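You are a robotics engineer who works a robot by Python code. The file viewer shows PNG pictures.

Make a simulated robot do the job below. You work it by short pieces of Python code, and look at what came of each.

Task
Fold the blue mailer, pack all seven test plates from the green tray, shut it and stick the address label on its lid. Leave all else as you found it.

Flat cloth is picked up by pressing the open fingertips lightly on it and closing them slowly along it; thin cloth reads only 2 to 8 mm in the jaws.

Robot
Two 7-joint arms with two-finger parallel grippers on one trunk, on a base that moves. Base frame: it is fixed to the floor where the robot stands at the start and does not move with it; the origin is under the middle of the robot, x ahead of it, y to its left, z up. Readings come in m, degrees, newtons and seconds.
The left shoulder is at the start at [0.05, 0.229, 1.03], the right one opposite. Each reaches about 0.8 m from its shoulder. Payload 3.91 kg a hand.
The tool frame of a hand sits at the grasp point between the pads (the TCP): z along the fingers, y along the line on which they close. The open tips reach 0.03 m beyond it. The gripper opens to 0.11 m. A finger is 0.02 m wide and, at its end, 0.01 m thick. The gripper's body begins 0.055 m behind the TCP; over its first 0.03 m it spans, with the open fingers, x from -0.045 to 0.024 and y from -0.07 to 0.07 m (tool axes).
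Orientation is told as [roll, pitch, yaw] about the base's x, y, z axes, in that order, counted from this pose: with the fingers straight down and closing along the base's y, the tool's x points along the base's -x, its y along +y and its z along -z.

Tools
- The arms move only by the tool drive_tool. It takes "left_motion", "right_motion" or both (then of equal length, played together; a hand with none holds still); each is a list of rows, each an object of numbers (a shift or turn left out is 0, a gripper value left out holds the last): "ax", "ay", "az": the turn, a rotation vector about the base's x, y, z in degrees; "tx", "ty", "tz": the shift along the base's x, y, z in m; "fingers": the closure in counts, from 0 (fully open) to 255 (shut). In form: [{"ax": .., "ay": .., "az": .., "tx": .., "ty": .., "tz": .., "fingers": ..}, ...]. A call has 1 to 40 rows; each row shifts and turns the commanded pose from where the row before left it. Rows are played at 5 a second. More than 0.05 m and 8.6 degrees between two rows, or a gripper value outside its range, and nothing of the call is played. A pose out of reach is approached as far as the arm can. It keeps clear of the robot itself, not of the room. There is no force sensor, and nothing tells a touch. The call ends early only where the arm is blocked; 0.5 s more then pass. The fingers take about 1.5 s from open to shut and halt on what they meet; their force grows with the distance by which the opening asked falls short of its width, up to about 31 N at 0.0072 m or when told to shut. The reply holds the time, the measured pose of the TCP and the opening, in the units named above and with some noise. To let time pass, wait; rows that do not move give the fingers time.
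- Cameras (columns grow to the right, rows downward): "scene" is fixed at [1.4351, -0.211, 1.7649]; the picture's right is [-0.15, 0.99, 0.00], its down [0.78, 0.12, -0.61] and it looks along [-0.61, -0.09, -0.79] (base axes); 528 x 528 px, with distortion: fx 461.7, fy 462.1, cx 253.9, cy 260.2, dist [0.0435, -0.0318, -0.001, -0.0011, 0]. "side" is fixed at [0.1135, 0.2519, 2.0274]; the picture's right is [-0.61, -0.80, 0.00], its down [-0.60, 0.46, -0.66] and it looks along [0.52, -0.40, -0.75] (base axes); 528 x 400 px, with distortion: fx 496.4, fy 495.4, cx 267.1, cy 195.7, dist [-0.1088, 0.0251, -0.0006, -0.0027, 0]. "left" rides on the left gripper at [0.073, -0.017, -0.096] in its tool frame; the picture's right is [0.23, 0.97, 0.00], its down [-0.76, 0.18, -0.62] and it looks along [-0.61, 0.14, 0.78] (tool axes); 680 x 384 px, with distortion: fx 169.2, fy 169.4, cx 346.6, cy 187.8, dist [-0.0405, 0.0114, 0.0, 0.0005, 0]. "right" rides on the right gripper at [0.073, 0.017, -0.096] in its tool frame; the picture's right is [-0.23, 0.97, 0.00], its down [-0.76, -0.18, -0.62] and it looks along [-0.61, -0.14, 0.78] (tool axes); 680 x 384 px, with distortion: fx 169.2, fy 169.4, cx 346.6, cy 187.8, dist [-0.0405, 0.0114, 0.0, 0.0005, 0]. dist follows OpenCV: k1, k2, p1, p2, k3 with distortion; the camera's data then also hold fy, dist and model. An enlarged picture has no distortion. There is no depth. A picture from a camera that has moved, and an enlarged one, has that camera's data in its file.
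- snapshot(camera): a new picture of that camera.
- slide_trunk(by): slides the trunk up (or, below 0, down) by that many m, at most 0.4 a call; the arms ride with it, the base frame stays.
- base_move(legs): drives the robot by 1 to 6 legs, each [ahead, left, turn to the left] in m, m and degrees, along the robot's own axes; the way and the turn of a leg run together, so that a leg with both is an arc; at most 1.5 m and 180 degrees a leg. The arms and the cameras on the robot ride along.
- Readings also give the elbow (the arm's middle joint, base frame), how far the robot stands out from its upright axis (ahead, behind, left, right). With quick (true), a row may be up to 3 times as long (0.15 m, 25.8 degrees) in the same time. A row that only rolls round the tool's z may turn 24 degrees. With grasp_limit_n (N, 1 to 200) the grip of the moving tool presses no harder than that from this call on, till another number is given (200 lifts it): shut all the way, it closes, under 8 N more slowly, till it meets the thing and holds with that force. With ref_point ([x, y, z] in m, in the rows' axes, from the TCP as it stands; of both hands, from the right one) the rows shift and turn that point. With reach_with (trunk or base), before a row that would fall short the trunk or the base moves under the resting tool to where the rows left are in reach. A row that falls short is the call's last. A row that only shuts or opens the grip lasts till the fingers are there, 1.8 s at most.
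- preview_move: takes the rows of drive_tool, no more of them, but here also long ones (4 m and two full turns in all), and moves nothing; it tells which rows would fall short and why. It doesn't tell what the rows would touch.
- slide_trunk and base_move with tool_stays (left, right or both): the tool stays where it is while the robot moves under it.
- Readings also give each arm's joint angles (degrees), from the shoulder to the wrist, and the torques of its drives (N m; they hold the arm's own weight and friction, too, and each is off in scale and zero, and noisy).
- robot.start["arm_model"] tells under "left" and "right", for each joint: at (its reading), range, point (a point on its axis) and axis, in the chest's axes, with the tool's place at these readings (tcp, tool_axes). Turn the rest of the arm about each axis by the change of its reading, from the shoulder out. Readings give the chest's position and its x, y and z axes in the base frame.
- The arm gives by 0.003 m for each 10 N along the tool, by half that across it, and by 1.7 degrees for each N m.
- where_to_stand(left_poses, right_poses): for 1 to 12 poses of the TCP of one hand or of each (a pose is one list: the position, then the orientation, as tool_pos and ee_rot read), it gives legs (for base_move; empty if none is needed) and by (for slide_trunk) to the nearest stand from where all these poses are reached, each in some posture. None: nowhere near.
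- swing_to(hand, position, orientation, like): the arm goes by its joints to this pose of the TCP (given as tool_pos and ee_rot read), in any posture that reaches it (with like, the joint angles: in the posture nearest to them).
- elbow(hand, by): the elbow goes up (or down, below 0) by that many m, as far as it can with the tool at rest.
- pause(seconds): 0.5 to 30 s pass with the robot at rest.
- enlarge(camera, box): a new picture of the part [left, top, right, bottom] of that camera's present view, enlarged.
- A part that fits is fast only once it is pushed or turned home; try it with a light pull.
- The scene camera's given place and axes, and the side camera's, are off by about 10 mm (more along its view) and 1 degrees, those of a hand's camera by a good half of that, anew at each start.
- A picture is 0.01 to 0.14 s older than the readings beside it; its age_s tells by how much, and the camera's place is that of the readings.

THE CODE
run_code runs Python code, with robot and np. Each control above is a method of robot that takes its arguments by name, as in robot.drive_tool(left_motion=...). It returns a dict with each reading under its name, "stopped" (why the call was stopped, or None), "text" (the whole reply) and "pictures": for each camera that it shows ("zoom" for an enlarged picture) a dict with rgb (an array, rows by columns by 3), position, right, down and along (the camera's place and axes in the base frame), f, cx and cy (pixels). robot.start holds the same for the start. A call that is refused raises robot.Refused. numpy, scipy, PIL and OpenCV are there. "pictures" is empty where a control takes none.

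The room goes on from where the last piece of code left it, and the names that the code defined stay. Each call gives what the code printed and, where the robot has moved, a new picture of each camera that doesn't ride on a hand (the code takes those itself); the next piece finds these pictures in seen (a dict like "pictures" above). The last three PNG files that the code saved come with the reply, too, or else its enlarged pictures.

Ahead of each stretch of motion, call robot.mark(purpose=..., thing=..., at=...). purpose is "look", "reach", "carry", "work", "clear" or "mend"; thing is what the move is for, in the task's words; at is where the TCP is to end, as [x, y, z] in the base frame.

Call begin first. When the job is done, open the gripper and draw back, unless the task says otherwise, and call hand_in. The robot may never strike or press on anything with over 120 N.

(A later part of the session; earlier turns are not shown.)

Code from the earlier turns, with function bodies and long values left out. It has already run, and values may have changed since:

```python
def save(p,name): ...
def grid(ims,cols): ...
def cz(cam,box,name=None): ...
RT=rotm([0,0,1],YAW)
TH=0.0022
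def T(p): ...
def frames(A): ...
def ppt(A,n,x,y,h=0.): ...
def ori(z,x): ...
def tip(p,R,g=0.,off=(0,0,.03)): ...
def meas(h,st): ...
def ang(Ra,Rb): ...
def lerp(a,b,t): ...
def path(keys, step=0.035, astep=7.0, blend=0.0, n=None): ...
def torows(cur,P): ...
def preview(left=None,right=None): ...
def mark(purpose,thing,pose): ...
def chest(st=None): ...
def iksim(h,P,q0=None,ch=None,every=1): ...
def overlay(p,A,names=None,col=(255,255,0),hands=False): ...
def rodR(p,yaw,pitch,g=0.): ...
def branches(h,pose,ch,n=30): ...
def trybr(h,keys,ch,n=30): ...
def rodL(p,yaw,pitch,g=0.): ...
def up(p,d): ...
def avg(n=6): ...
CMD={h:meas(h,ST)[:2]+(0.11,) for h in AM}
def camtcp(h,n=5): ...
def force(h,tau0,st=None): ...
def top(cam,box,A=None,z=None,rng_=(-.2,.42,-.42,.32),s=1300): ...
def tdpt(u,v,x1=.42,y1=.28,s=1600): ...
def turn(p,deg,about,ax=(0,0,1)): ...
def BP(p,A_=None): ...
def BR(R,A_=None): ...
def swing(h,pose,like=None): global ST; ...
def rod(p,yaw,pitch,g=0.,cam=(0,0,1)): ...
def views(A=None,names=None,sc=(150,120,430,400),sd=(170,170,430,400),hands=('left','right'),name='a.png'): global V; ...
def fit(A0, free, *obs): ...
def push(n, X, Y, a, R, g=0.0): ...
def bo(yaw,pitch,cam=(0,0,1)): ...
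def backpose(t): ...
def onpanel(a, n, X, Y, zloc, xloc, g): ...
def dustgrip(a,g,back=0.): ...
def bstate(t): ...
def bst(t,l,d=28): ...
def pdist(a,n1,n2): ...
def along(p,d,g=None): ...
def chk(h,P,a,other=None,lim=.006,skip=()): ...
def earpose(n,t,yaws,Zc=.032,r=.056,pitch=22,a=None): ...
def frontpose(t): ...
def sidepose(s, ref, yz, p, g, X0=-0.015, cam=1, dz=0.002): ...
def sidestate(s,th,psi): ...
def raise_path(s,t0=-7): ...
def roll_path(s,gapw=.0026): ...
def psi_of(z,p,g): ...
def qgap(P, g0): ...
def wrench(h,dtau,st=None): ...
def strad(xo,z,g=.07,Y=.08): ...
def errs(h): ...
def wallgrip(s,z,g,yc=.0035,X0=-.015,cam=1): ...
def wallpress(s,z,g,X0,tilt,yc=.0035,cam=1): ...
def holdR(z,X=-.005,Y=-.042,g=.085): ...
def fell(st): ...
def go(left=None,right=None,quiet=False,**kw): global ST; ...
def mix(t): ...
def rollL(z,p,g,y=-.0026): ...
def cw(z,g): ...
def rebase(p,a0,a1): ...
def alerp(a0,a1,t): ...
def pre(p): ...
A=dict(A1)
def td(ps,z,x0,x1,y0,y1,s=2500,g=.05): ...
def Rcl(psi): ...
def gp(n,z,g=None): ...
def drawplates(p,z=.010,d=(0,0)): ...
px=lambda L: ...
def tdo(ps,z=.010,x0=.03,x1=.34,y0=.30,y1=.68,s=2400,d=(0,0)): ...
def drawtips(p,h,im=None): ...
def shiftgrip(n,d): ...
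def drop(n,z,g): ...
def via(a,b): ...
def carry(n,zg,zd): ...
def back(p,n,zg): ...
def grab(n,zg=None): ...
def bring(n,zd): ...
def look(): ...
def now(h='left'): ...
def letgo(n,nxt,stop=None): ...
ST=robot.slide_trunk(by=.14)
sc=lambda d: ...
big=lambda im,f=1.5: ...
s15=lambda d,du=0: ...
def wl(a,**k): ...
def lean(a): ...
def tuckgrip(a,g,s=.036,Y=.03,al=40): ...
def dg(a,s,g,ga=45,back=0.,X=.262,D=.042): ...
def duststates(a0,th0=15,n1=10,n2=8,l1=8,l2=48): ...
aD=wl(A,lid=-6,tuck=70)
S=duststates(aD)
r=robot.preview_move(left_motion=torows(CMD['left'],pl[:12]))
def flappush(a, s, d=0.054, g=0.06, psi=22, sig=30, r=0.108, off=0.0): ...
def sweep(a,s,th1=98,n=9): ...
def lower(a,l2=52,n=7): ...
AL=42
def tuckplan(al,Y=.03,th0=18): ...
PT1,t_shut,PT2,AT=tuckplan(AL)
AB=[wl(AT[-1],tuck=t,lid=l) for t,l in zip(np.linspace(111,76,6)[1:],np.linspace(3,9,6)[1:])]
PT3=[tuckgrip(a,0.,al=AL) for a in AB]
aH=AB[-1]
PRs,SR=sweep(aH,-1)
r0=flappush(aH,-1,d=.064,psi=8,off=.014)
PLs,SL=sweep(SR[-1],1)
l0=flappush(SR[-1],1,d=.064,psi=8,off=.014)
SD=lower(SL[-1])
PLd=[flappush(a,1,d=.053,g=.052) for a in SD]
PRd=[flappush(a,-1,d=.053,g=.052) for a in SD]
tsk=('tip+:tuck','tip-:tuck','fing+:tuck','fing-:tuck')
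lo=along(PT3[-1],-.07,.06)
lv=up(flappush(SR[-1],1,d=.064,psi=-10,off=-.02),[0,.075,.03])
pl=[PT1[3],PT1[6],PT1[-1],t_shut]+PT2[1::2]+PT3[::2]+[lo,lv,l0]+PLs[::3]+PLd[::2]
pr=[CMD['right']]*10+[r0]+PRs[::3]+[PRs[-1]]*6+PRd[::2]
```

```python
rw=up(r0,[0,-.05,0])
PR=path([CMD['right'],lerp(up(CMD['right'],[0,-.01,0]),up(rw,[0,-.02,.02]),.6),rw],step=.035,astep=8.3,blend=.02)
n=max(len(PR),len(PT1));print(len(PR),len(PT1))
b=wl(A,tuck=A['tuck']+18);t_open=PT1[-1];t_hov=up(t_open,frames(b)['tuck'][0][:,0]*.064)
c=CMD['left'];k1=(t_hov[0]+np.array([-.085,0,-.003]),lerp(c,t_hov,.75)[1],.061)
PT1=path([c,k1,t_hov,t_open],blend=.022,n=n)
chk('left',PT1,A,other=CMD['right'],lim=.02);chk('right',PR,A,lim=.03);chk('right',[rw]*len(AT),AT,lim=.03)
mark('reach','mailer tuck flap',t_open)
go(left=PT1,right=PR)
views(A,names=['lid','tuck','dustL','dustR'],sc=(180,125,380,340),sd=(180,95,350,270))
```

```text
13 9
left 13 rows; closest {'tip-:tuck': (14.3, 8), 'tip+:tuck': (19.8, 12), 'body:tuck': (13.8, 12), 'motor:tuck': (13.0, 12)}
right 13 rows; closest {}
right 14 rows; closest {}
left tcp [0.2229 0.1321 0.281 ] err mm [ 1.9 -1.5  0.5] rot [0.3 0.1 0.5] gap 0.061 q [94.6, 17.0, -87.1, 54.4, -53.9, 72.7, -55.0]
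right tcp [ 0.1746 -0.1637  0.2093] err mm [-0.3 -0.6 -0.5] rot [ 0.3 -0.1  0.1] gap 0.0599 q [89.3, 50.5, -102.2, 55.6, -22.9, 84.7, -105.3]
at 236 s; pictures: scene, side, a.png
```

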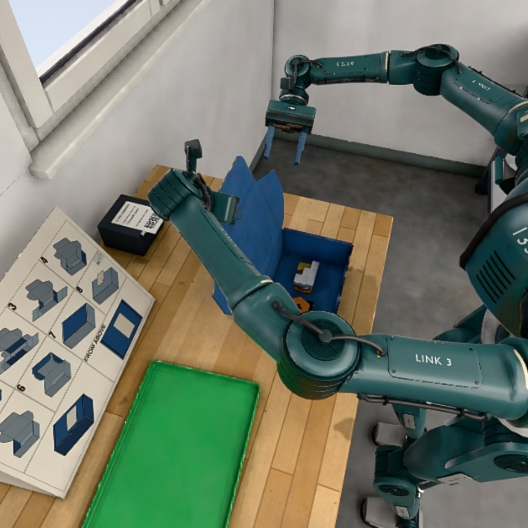

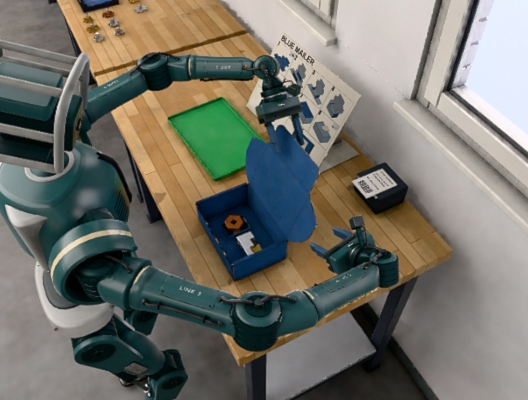

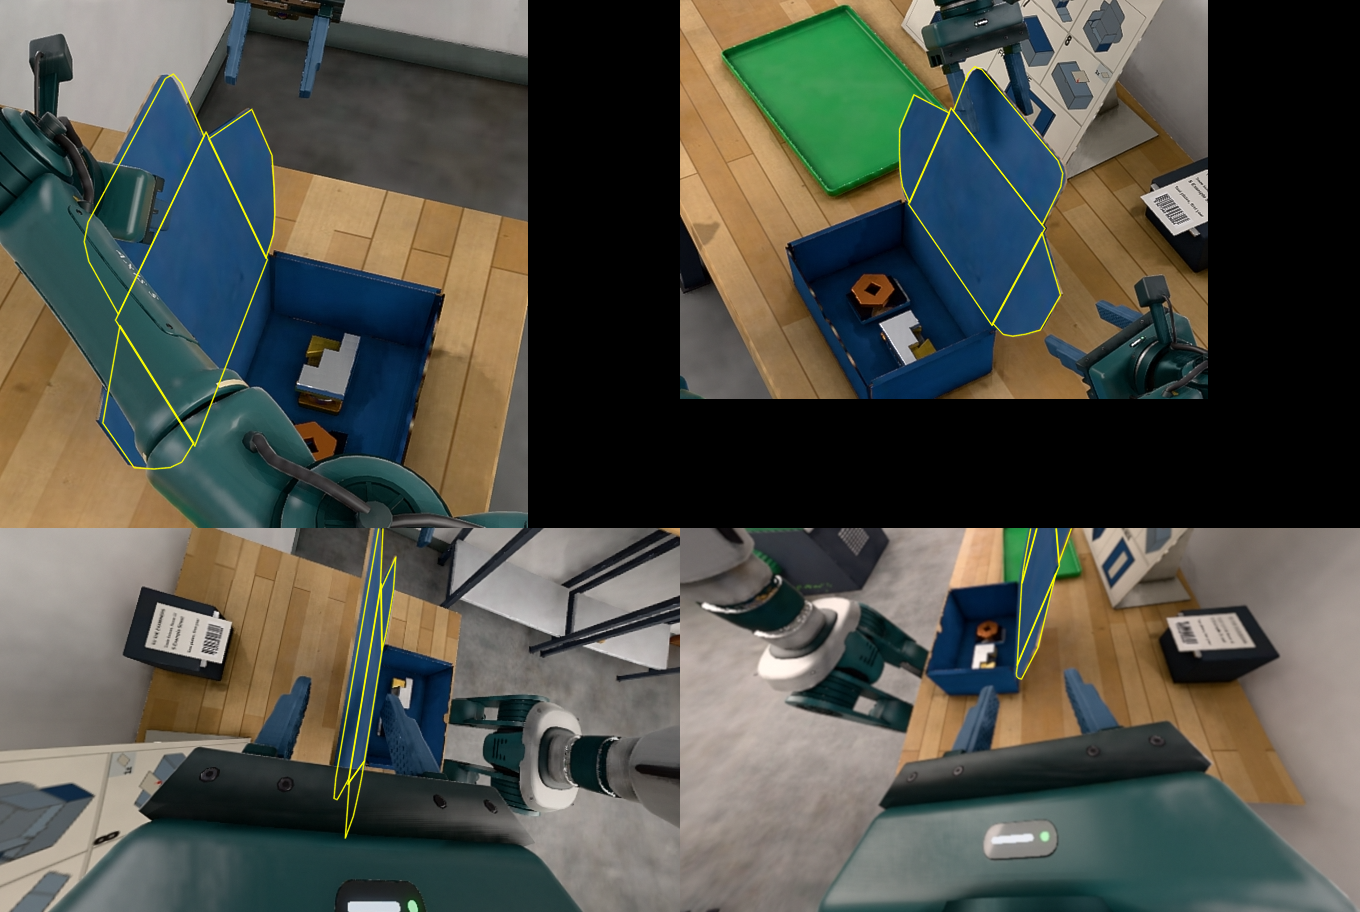

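```python
LB1=cz('left',[110,45,250,165]);LB2=cz('right',[465,60,615,170])
P=[lerp(t_open,t_shut,t)[:2]+(0.,) for t in (.15,.4,.7,1.,1.)]
go(left=P)
a0=wl(A,lid=-17,tuck=23)
p1=cz('left',[260,60,480,260]);p2=cz('side',[230,95,340,180]);p3=cz('right',[250,0,480,170])
N=['lid','tuck','dustL','dustR']
save(grid([overlay(p1,a0,N),overlay(p2,a0,N),overlay(p3,a0,N),LB2['rgb']],2),'a.png')
```

```text
left tcp [0.1985 0.1331 0.2849] err mm [ 0.2 -0.8 -0.2] rot [0.3 0.4 0.2] gap 0.0025 q [95.3, 22.5, -87.5, 66.7, -56.1, 67.5, -50.6]
right tcp [ 0.1743 -0.1652  0.2095] err mm [-0.6 -2.1 -0.3] rot [ 0.3 -0.2 -0.3] gap 0.0599 q [89.4, 50.6, -102.2, 55.8, -23.0, 84.5, -105.0]
at 237 s; pictures: scene, side, a.png
```

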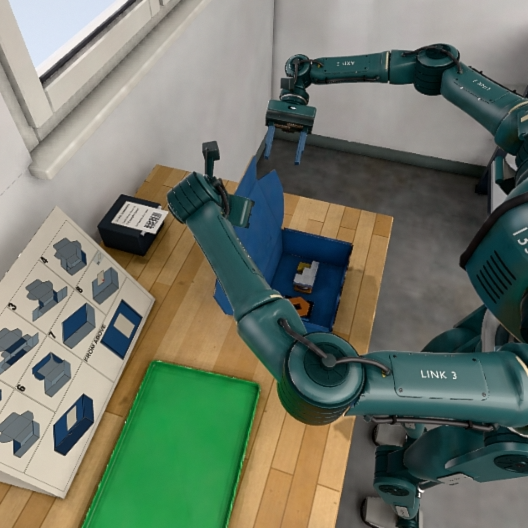

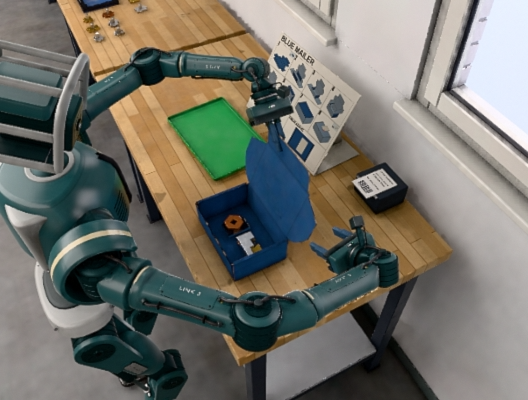

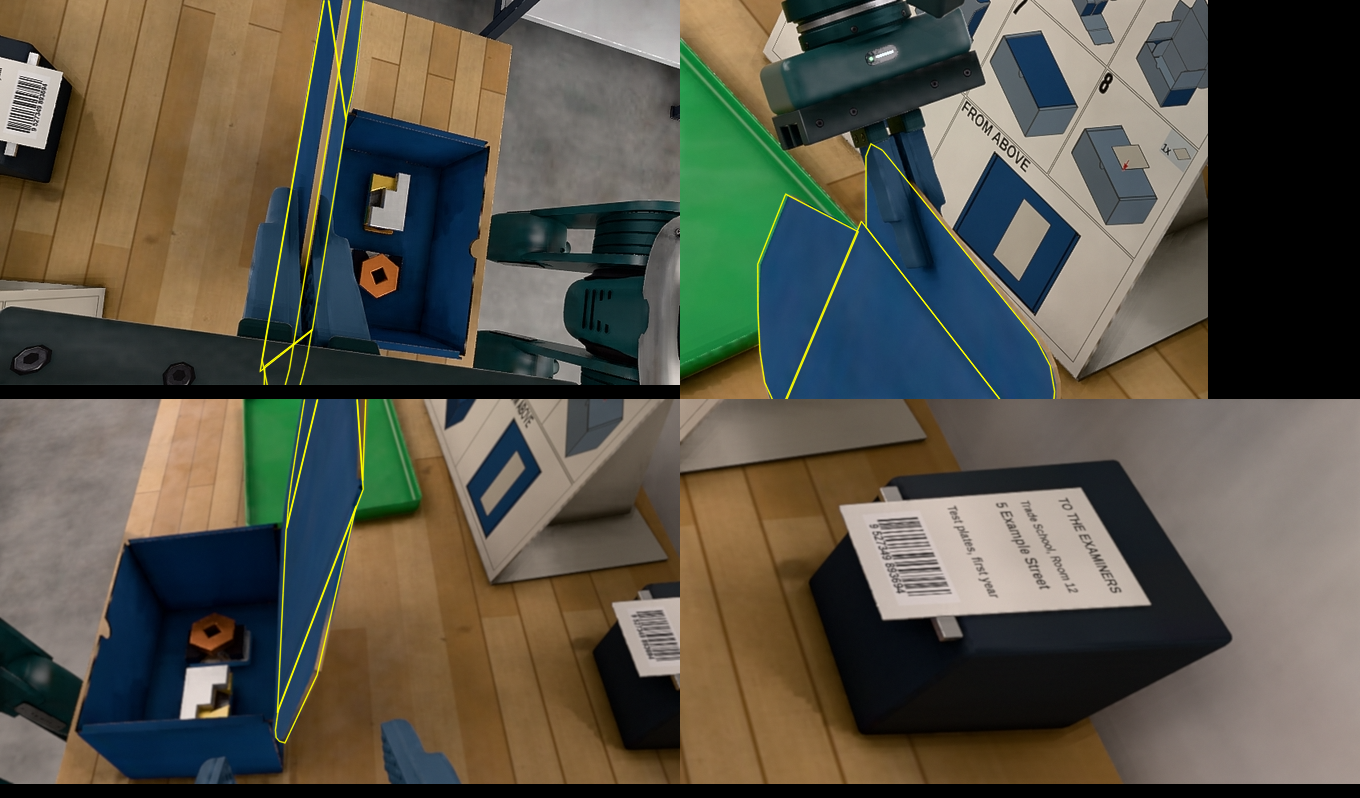

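```python
mark('work','mailer tuck flap',PT2[-1])
go(left=PT2);print(errs('left'),ST['left_elbow'],T(ST['left_elbow']))
views(AT[-1],names=['lid','tuck','dustL','dustR','front','stripL','stripR'],sc=(180,125,400,360),sd=(170,105,350,290))
```

```text
left tcp [0.0847 0.1335 0.2212] err mm [-0.2 -0.9  2.3] rot [ 0.1  0.1 -0. ] gap 0.0023 q [10.0, 22.4, -36.4, 118.7, -165.0, 6.8, -93.1]
right tcp [ 0.1745 -0.1657  0.2092] err mm [-0.4 -2.6 -0.6] rot [ 0.3 -0.1 -0.2] gap 0.0599 q [91.7, 50.4, -106.2, 55.9, -20.4, 84.1, -106.0]
(array([-0.2212, -0.8911,  2.2642]), 2.3) [1.2462, 0.0397, 0.9567] [-0.2538  0.4616  0.0795]
at 241 s; pictures: scene, side, a.png
```

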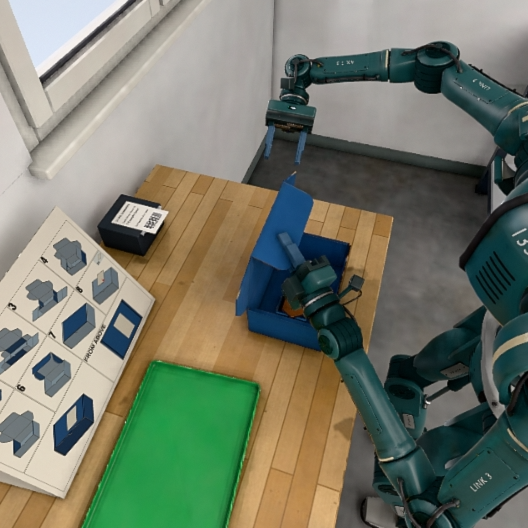

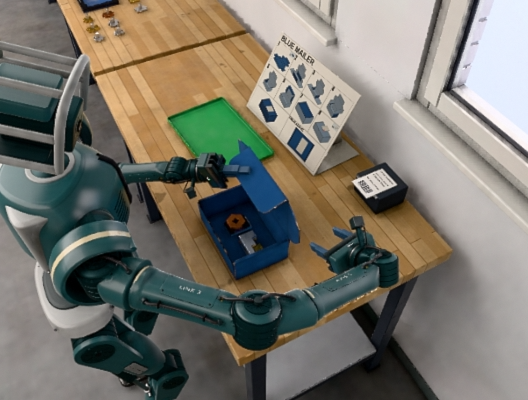

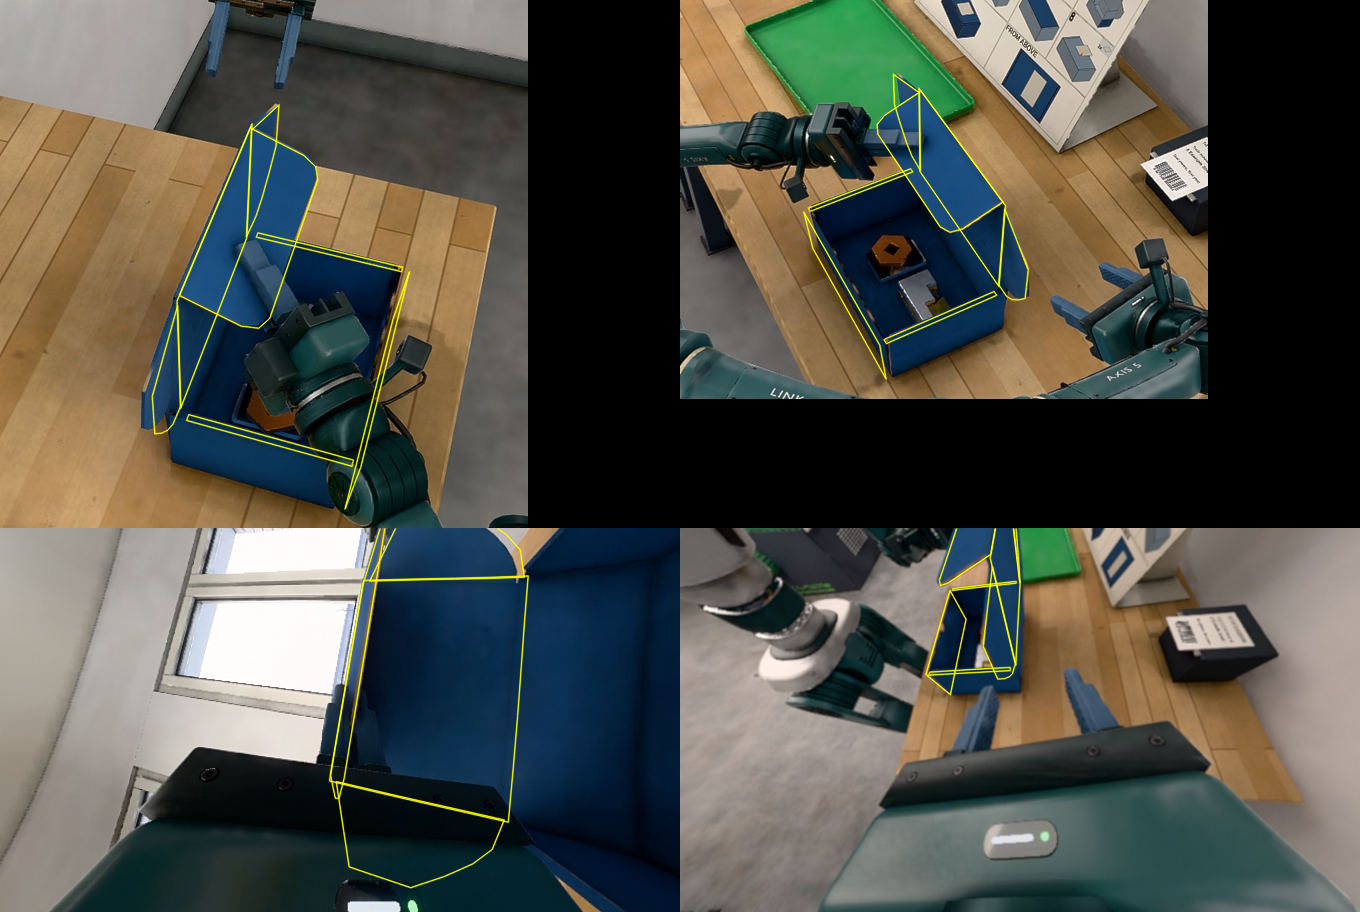

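```python
p3=cz('right',[220,0,420,175]);p4=cz('scene',[225,165,375,360]);p5=cz('side',[190,135,320,285])
N2=['lid','tuck','dustL','dustR','stripL','stripR','front']
save(grid([big(p3['rgb'],1.3),big(overlay(p3,AT[-1],N2),1.3)],2),'a.png')
save(grid([big(p4['rgb'],1.5),big(p5['rgb'],1.5)],2),'b.png')
preview(left=PT3)
```

```text
left 5 every row is in reach
at 241 s; pictures: scene, side, a.png, b.png
```

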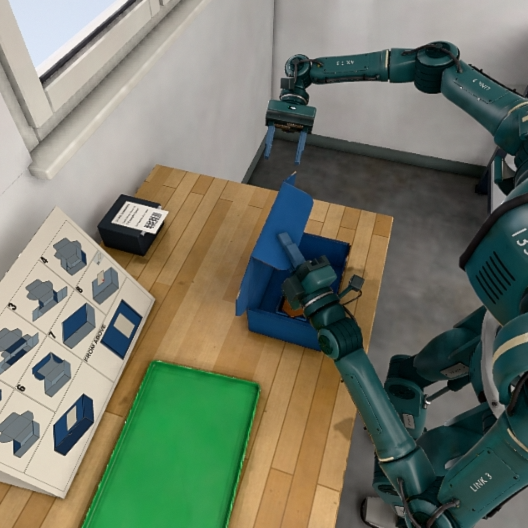

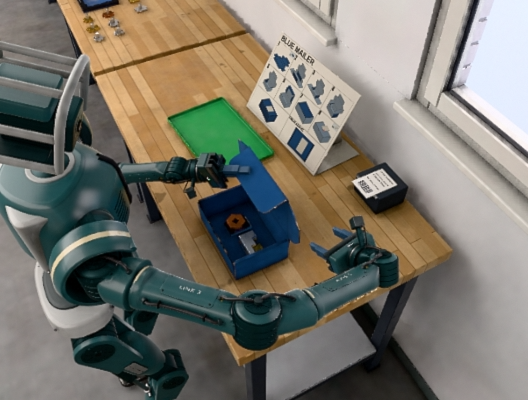

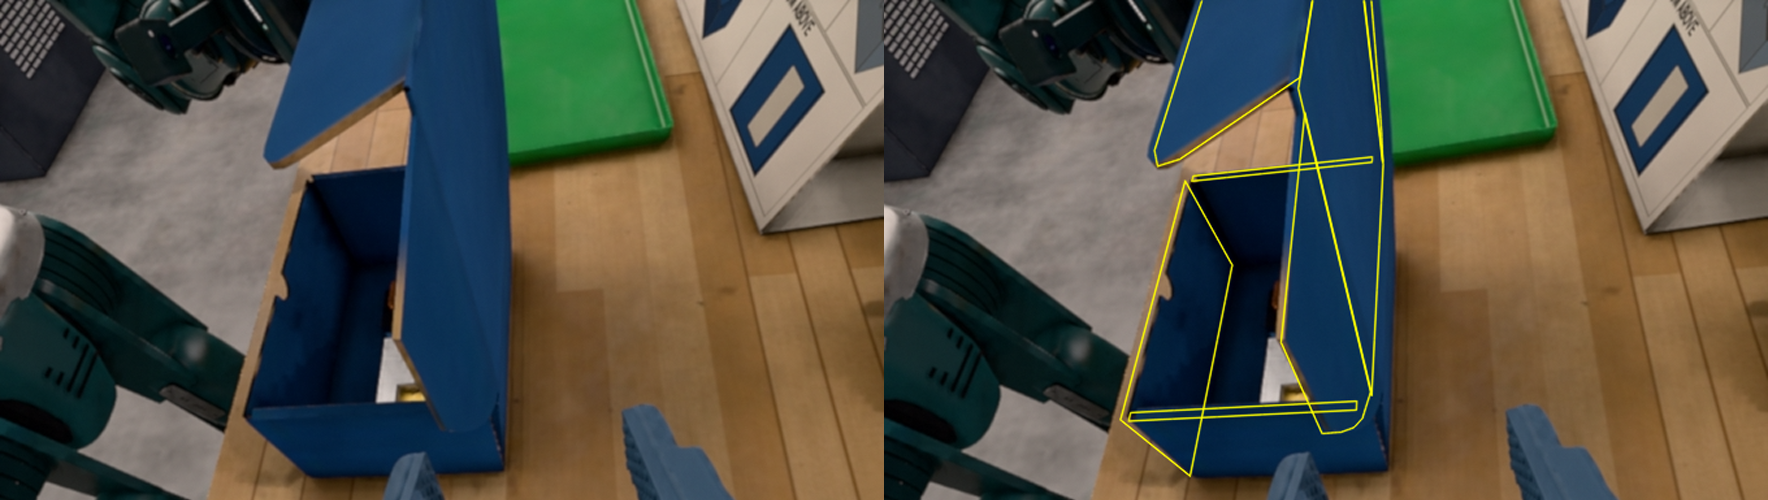

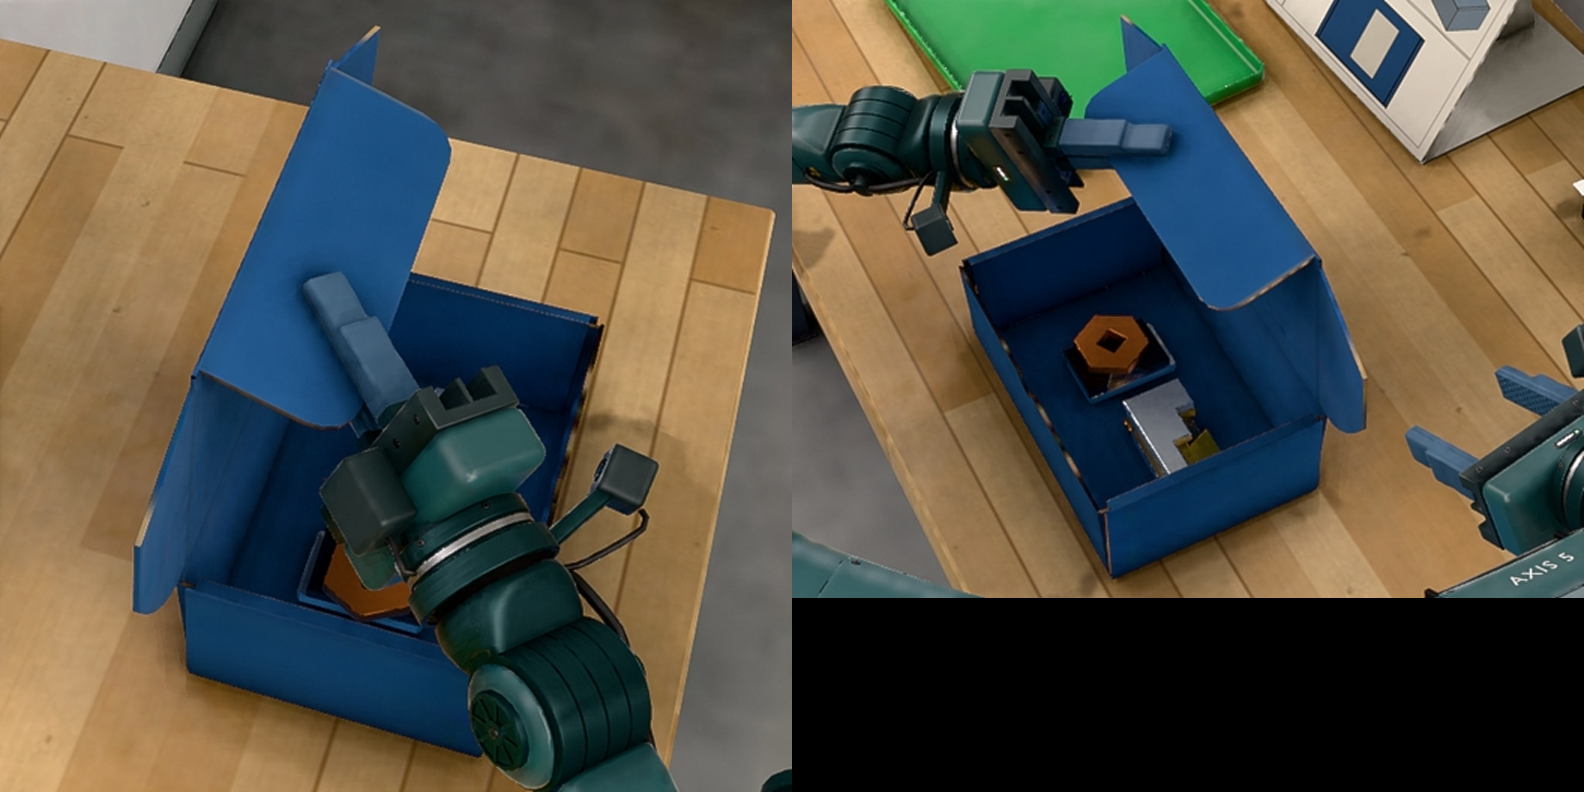

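```python
def adj(p,d=(-.0035,.001,0)): q=dict(p);q['position']=p['position']+RT@np.array(d);return q
def sf(d,f,du=0,dv=0): return {k:((u-du)/f,(v-dv)/f) for k,(u,v) in d.items()}
oR=sf({'fwR':(248,413),'fwL':(310,180),'cRB':(503,470),'cRF':(310,477),'duR2':(398,340),'duR1':(443,429),'lidR':(406,88)},1.3)
oS=sf({'duR2':(377,27),'lidR':(331,63),'lidL':(196,375),'duL2':(137,545),'duL1':(135,610),'swLB':(181,586),'cLB':(188,672),'fwR':(601,326)},1.5)
oD=sf({'duL2':(1123,17),'lidL':(1165,47),'lidR':(1318,258),'duR2':(1365,378),'duR1':(1363,428),'cRB':(1317,487),'cRF':(1113,577),'fwR':(1102,512),'fwL':(962,266)},1.5,792)
fr=['x','y','yaw','lid','back','dustR','dustL','front']
fit(AT[-1],['x','y','yaw','lid','dustR'],(p3,oR));fit(AT[-1],fr+['z'],(p4,oS),(p5,oD))
A4=fit(AT[-1],fr,(p3,oR),(adj(p4),oS),(adj(p5),oD))
m=meas('left',ST);print(lean(A4),ppt(A4,'lid',.318,.03),ppt(AT[-1],'lid',.318,.03))
```

```text
{'x': 0.0575, 'y': 0.0857, 'yaw': -0.8, 'lid': 5.9, 'dustR': 6.0} rms 1.4 {}
{'x': 0.0617, 'y': 0.0843, 'yaw': -0.8, 'lid': 5.7, 'back': 86.6, 'dustR': 6.8, 'dustL': -0.7, 'front': 87.0, 'z': -0.0003} rms 1.3 {'lidL': [-0.9, -3.4]}
{'x': 0.0574, 'y': 0.0854, 'yaw': -0.7, 'lid': 6.7, 'back': 85.7, 'dustR': 6.7, 'dustL': -0.6, 'front': 87.8} rms 1.4 {'lidL': [-0.9, -3.7]}
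2.4009535175540098 [0.1374 0.1145 0.2387] [0.1396 0.114  0.2389]
at 241 s; pictures: none, as the robot has not moved
```

```python
A=wl(A4,tuck=110-lean(A4))
def ride(p,panel,a0,a1):
    R0,t0=frames(a0)[panel];R1,t1=frames(a1)[panel];R=R1@R0.T;return (R@(p[0]-t0)+t1,R@p[1],p[2])
AB=[wl(A,tuck=t,lid=l) for t,l in zip(np.linspace(A['tuck'],72,5)[1:],np.linspace(A['lid'],A['lid']+2,5)[1:])]
L0=up(CMD['left'],[0,0,.001]);PT3=[ride(L0,'tuck',A,a) for a in AB];aH=AB[-1];print(lean(aH),ang(L0[1],PT3[0][1]))
PRs,SR=sweep(aH,-1,n=8);r0=flappush(aH,-1,d=.064,psi=8,off=.014)
PR=[lerp(CMD['right'],r0,.35),lerp(CMD['right'],r0,.8),lerp(r0,PRs[0],.3),PRs[0]]+PRs[1:]
chk('right',PR[:4],AB,other=PT3[-1],lim=.02)
preview(left=PT3+[PT3[-1]]*(len(PR)-4),right=PR)
mark('work','mailer right dust flap',PR[-1])
go(left=PT3,right=PR);print(errs('right'))
A=SR[-1]
views(A,names=N2,sc=(180,125,400,360),sd=(170,105,350,290))
```

```text
4.40095351755401 8.399761620611514
right 4 rows; closest {'tip-:dustR': (-0.2, 3), 'fing-:dustR': (12.7, 3)}
left 12 every row is in reach
right 12 every row is in reach
left tcp [0.0787 0.1349 0.251 ] err mm [ 0.8  0.4 -0.9] rot [-0.3 -0.3  0.1] gap 0.0023 q [13.2, 5.1, -23.2, 131.4, -153.9, 61.0, -87.8]
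right tcp [ 0.1201 -0.0368  0.2053] err mm [-0.9 -0.7  0.7] rot [-0.1 -0.1  0. ] gap 0.0597 q [92.2, 46.5, -104.6, 76.6, -25.2, 74.8, -100.0]
(array([-0.8631, -0.6625,  0.6962]), -0.2999999999999947)
at 244 s; pictures: scene, side, a.png
```

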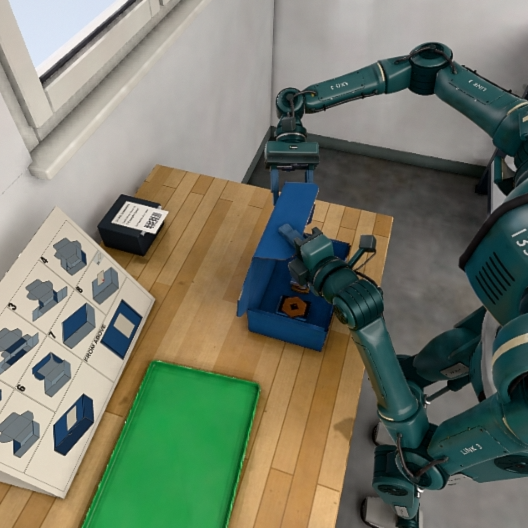

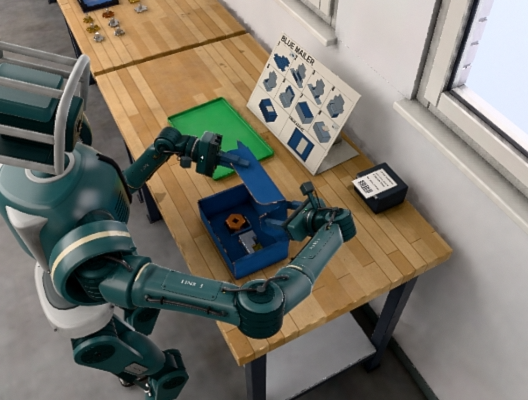

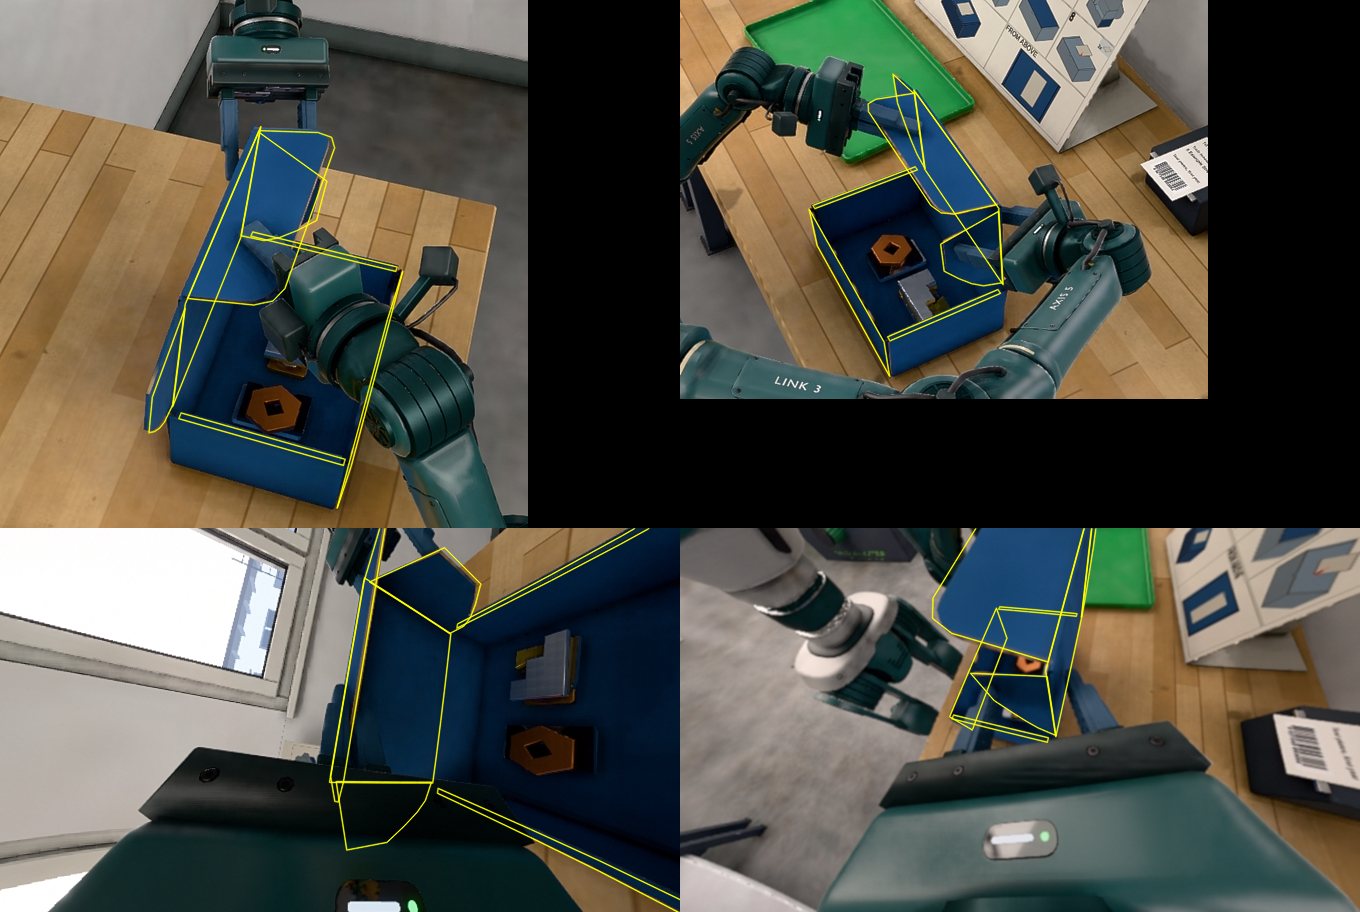

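```python
p3=cz('right',[250,100,430,235]);p6=cz('left',[340,0,540,130])
save(grid([big(p3['rgb'],1.25),big(overlay(p3,A,N2),1.25),big(p6['rgb'],1.25),big(overlay(p6,A,N2),1.25)],2),'a.png')
def leftplan(A):
    c=CMD['left'];dt=frames(A)['tuck'][0][:,0]
    o=(c[0],c[1],.036);e1=up(o,dt*.02+[0,.05,0]);e2=(o[0]+dt*.015+[0,.115,0],lerp(o,l0,.25)[1],.05)
    e3=(up(l0,[-.045,.058,.02])[0],lerp(o,l0,.7)[1],.06);e4=(up(l0,[0,.045,.005])[0],lerp(o,l0,.93)[1],.06)
    return [o]+qgap(path([o,e1,e2,e3,e4,l0],step=.035,astep=8,blend=.02),.036)
PLs,SL=sweep(A,1,n=8);l0=flappush(A,1,d=.064,psi=8,off=.014)
PL=leftplan(A);chk('left',PL,A,other=CMD['right'],lim=.02);chk('left',PL,wl(A,lid=A['lid']-5,tuck=62),lim=.02)
SD=lower(SL[-1]);PLd=[flappush(a,1,d=.053) for a in SD]
preview(left=PL+PLs+PLd);qs=iksim('left',PL+PLs+PLd,every=4)
```

```text
left 13 rows; closest {'tip+:tuck': (16.5, 0), 'fing+:tuck': (16.5, 0), 'blk+:tuck': (17.6, 0), 'tip-:tuck': (15.3, 2), 'fing-:tuck': (17.2, 1), 'blk-:tuck': (18.4, 0), 'body:tuck': (11.0, 0), 'motor:tuck': (10.4, 0), 'tip+:dustL': (12.7, 12), 'fing+:dustL': (19.3, 12)}
left 13 rows; closest {'tip-:tuck': (-6.1, 1), 'fing-:tuck': (-6.0, 0), 'tip+:dustL': (2.5, 12), 'fing+:dustL': (14.9, 12)}
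left 29 every row is in reach
0 [  14    7  -25  131 -154   60  -85] err 0.0000 margin 10 elbow [-0.23  0.38  0.07]
4 [  18   34   -9  132 -116   66  -75] err 0.0000 margin 12 elbow [-0.22  0.52  0.12]
8 [ 40  46 -22  97 -80  76 -81] err 0.0000 margin 39 elbow [-0.16  0.57  0.21]
12 [ 64  34 -48  62 -64  86 -80] err 0.0000 margin 29 elbow [-0.08  0.51  0.26]
16 [ 65  41 -58  75 -55  81 -80] err 0.0000 margin 34 elbow [-0.09  0.54  0.27]
20 [ 69  38 -66  78 -52  79 -81] err 0.0000 margin 36 elbow [-0.08  0.53  0.28]
24 [ 66  47 -68 100 -62  62 -87] err 0.0000 margin 44 elbow [-0.11  0.57  0.28]
28 [ 54  58 -70 120 -86  38 -93] err 0.0000 margin 24 elbow [-0.17  0.61  0.26]
at 244 s; pictures: scene, side, a.png
```

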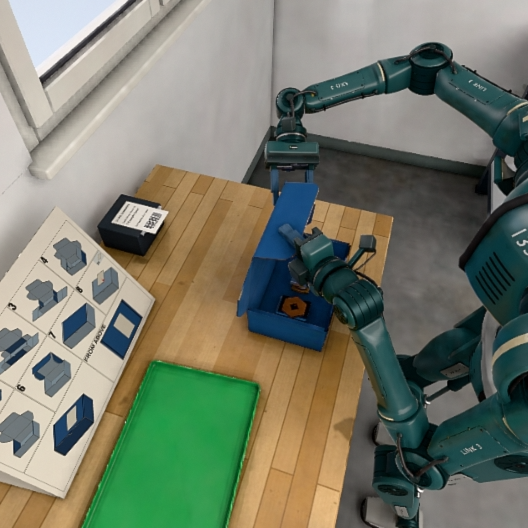

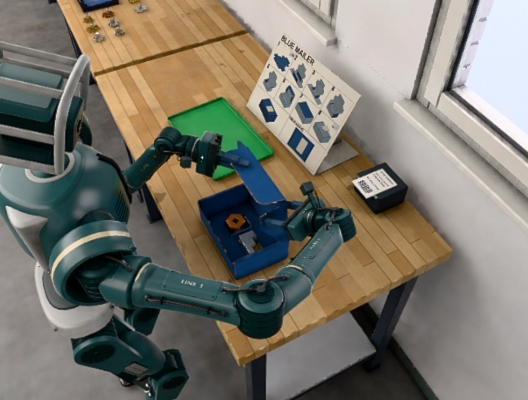

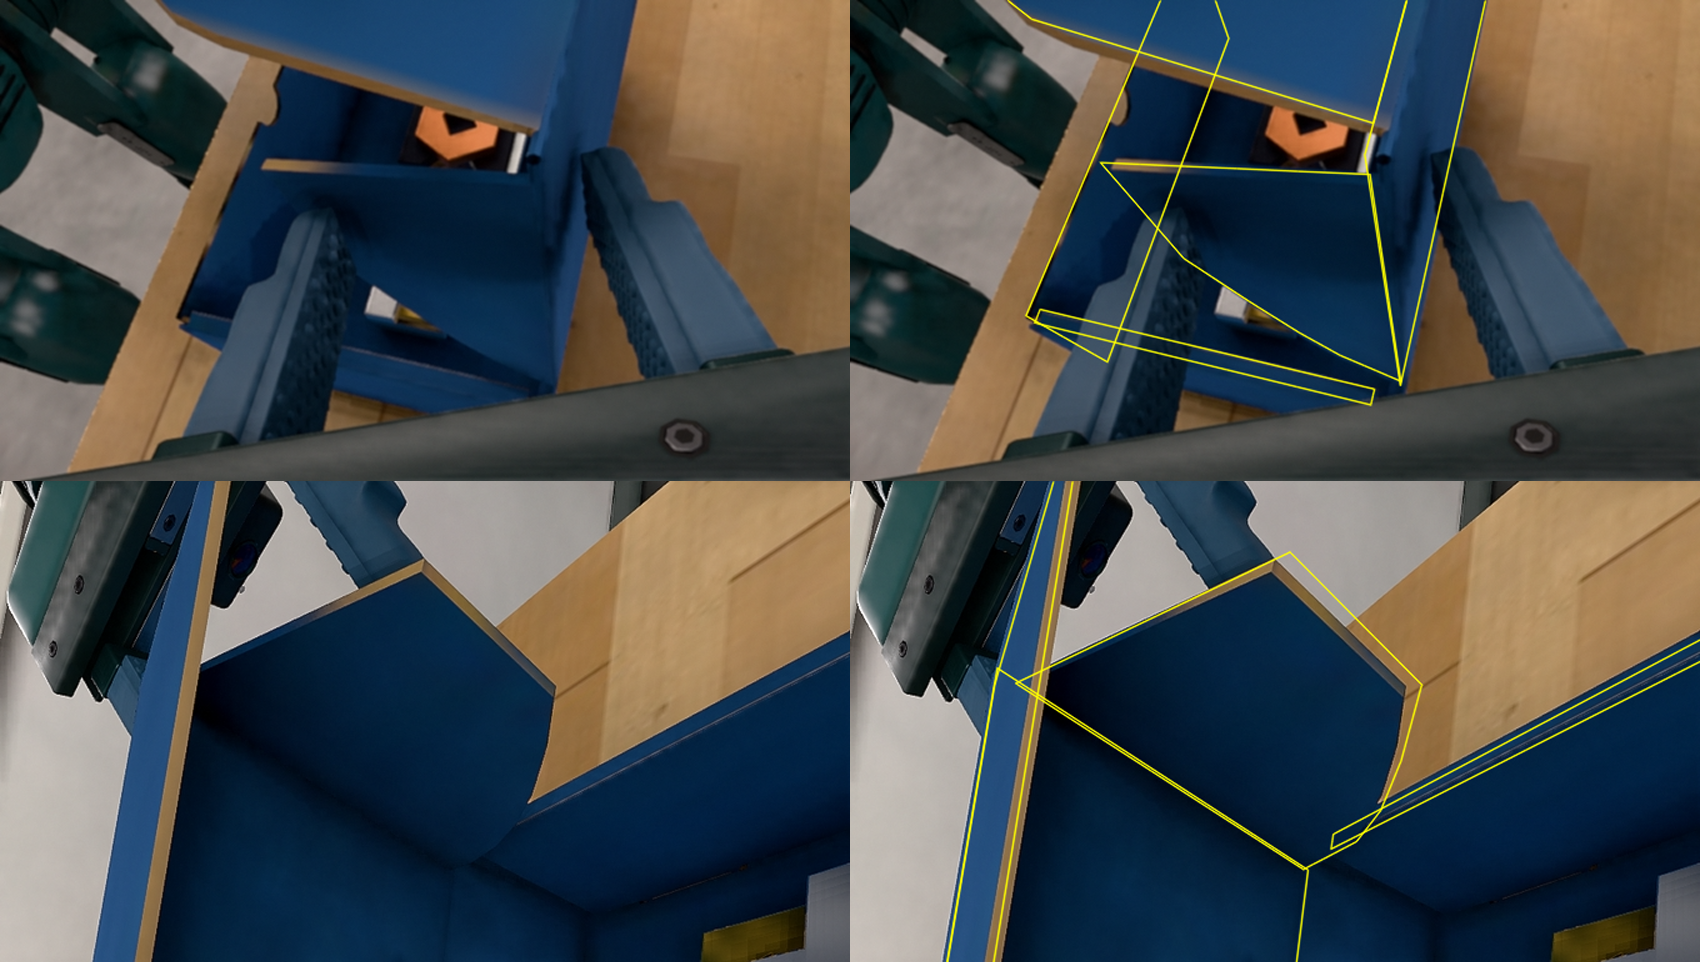

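```python
A=wl(A,lid=A['lid']-1.5,dustR=97)
l0=flappush(A,1,d=.064,psi=8,off=.014)
PL=[p[:2]+(.06,) for p in leftplan(A)]
chk('left',PL,A,other=CMD['right'],lim=.02);chk('left',PL,wl(A,lid=A['lid']-2,tuck=62),lim=.02)
mark('reach','mailer left dust flap',PL[-1])
go(left=PL)
views(A,names=N2,sc=(180,125,400,360),sd=(170,105,350,290))
```

```text
left 13 rows; closest {'body:tuck': (14.6, 0), 'motor:tuck': (13.3, 0), 'tip+:dustL': (12.7, 12), 'fing+:dustL': (19.3, 12)}
left 13 rows; closest {'tip-:tuck': (8.8, 2), 'fing-:tuck': (8.8, 0), 'blk-:tuck': (18.8, 0), 'motor:tuck': (18.8, 0), 'tip+:dustL': (8.6, 12), 'fing+:dustL': (16.9, 12)}
left tcp [0.1987 0.2785 0.2076] err mm [ 0.9  0.  -1.1] rot [ 0.1 -0.1  0.2] gap 0.0604 q [55.6, 20.1, -17.7, 59.5, -90.2, 102.6, -76.3]
right tcp [ 0.1203 -0.037   0.2053] err mm [-0.6 -0.8  0.7] rot [0.2 0.1 0.1] gap 0.0601 q [92.2, 46.5, -104.6, 76.5, -25.1, 74.8, -100.0]
at 247 s; pictures: scene, side, a.png
```

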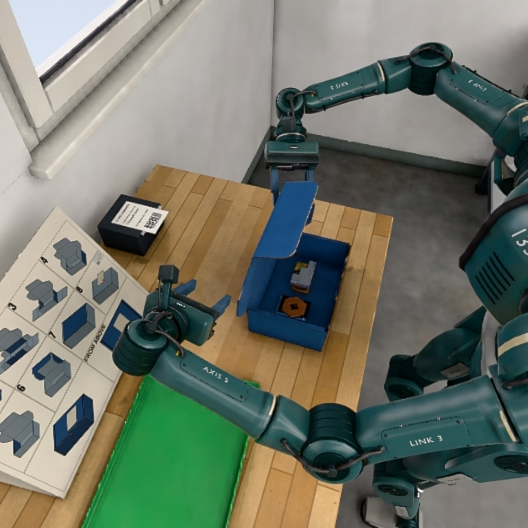

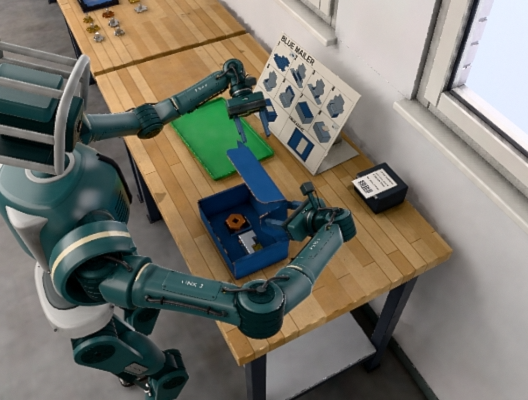

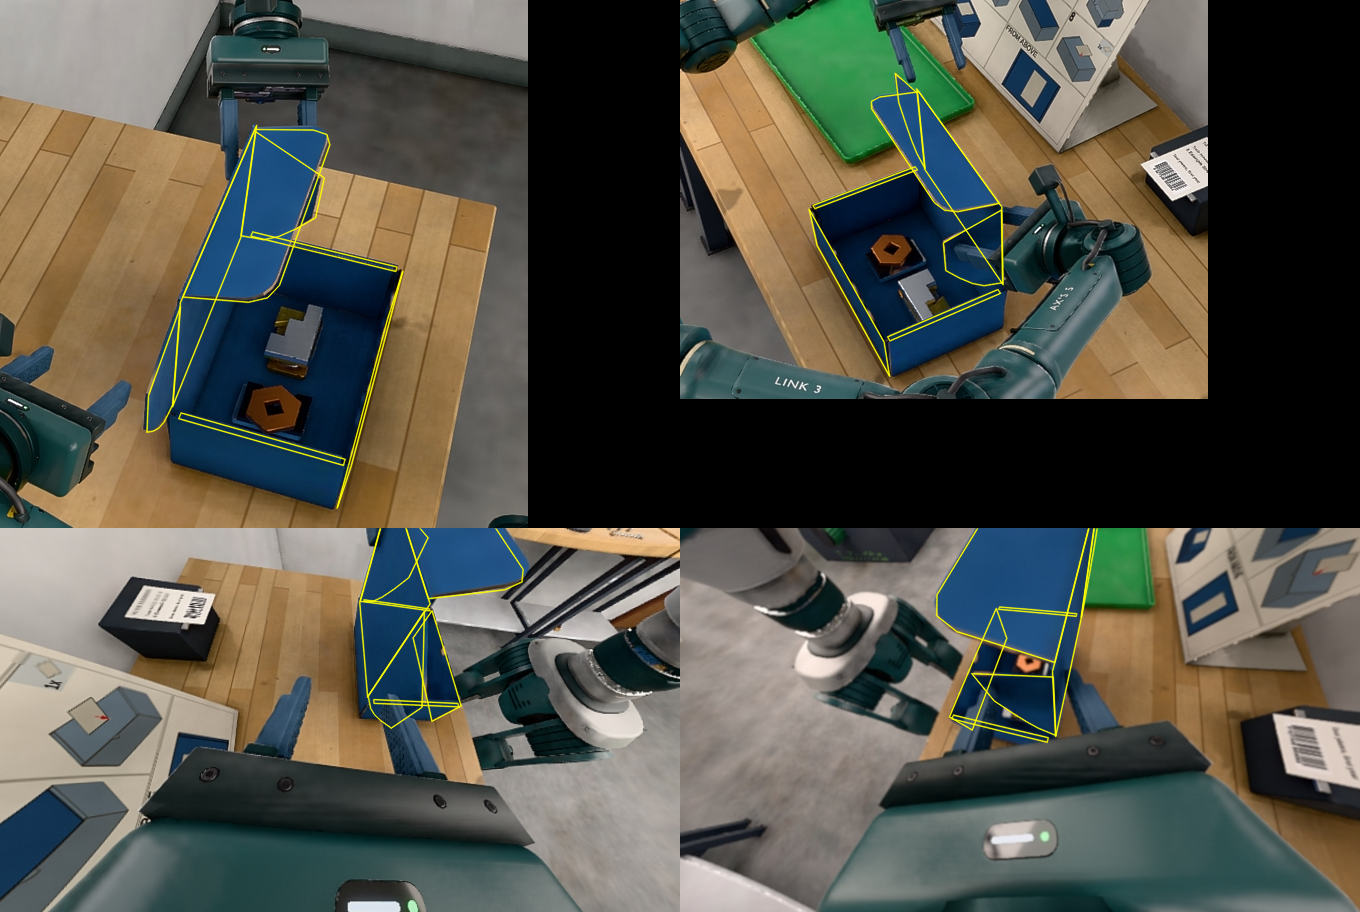

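```python
PLs,SL=sweep(wl(A,lid=A['lid']+1),1,n=8)
mark('work','mailer left dust flap',PLs[-1])
go(left=PLs);print(errs('left'),errs('right'))
A=wl(SL[-1],lid=A['lid'])
views(A,names=N2,sc=(180,125,400,360),sd=(170,105,350,290))
p3=cz('right',[250,100,430,235]);p6=cz('left',[280,100,460,235])
save(grid([p6['rgb'],overlay(p6,A,N2),p3['rgb'],overlay(p3,A,N2)],2),'b.png')
```

```text
left tcp [0.1251 0.2045 0.2051] err mm [ 0.2 -0.9  0.3] rot [ 0.2 -0.2  0.1] gap 0.0606 q [51.6, 20.9, -29.6, 75.7, -80.6, 100.4, -72.1]
right tcp [ 0.1199 -0.0365  0.2054] err mm [-1.  -0.4  0.8] rot [-0.   0.   0.1] gap 0.0599 q [92.2, 46.5, -104.6, 76.5, -25.1, 74.8, -100.0]
(array([ 0.2021, -0.9171,  0.3162]), 0.6000000000000033) (array([-1.0133, -0.3842,  0.7962]), -0.09999999999999593)
at 250 s; pictures: scene, side, a.png, b.png
```

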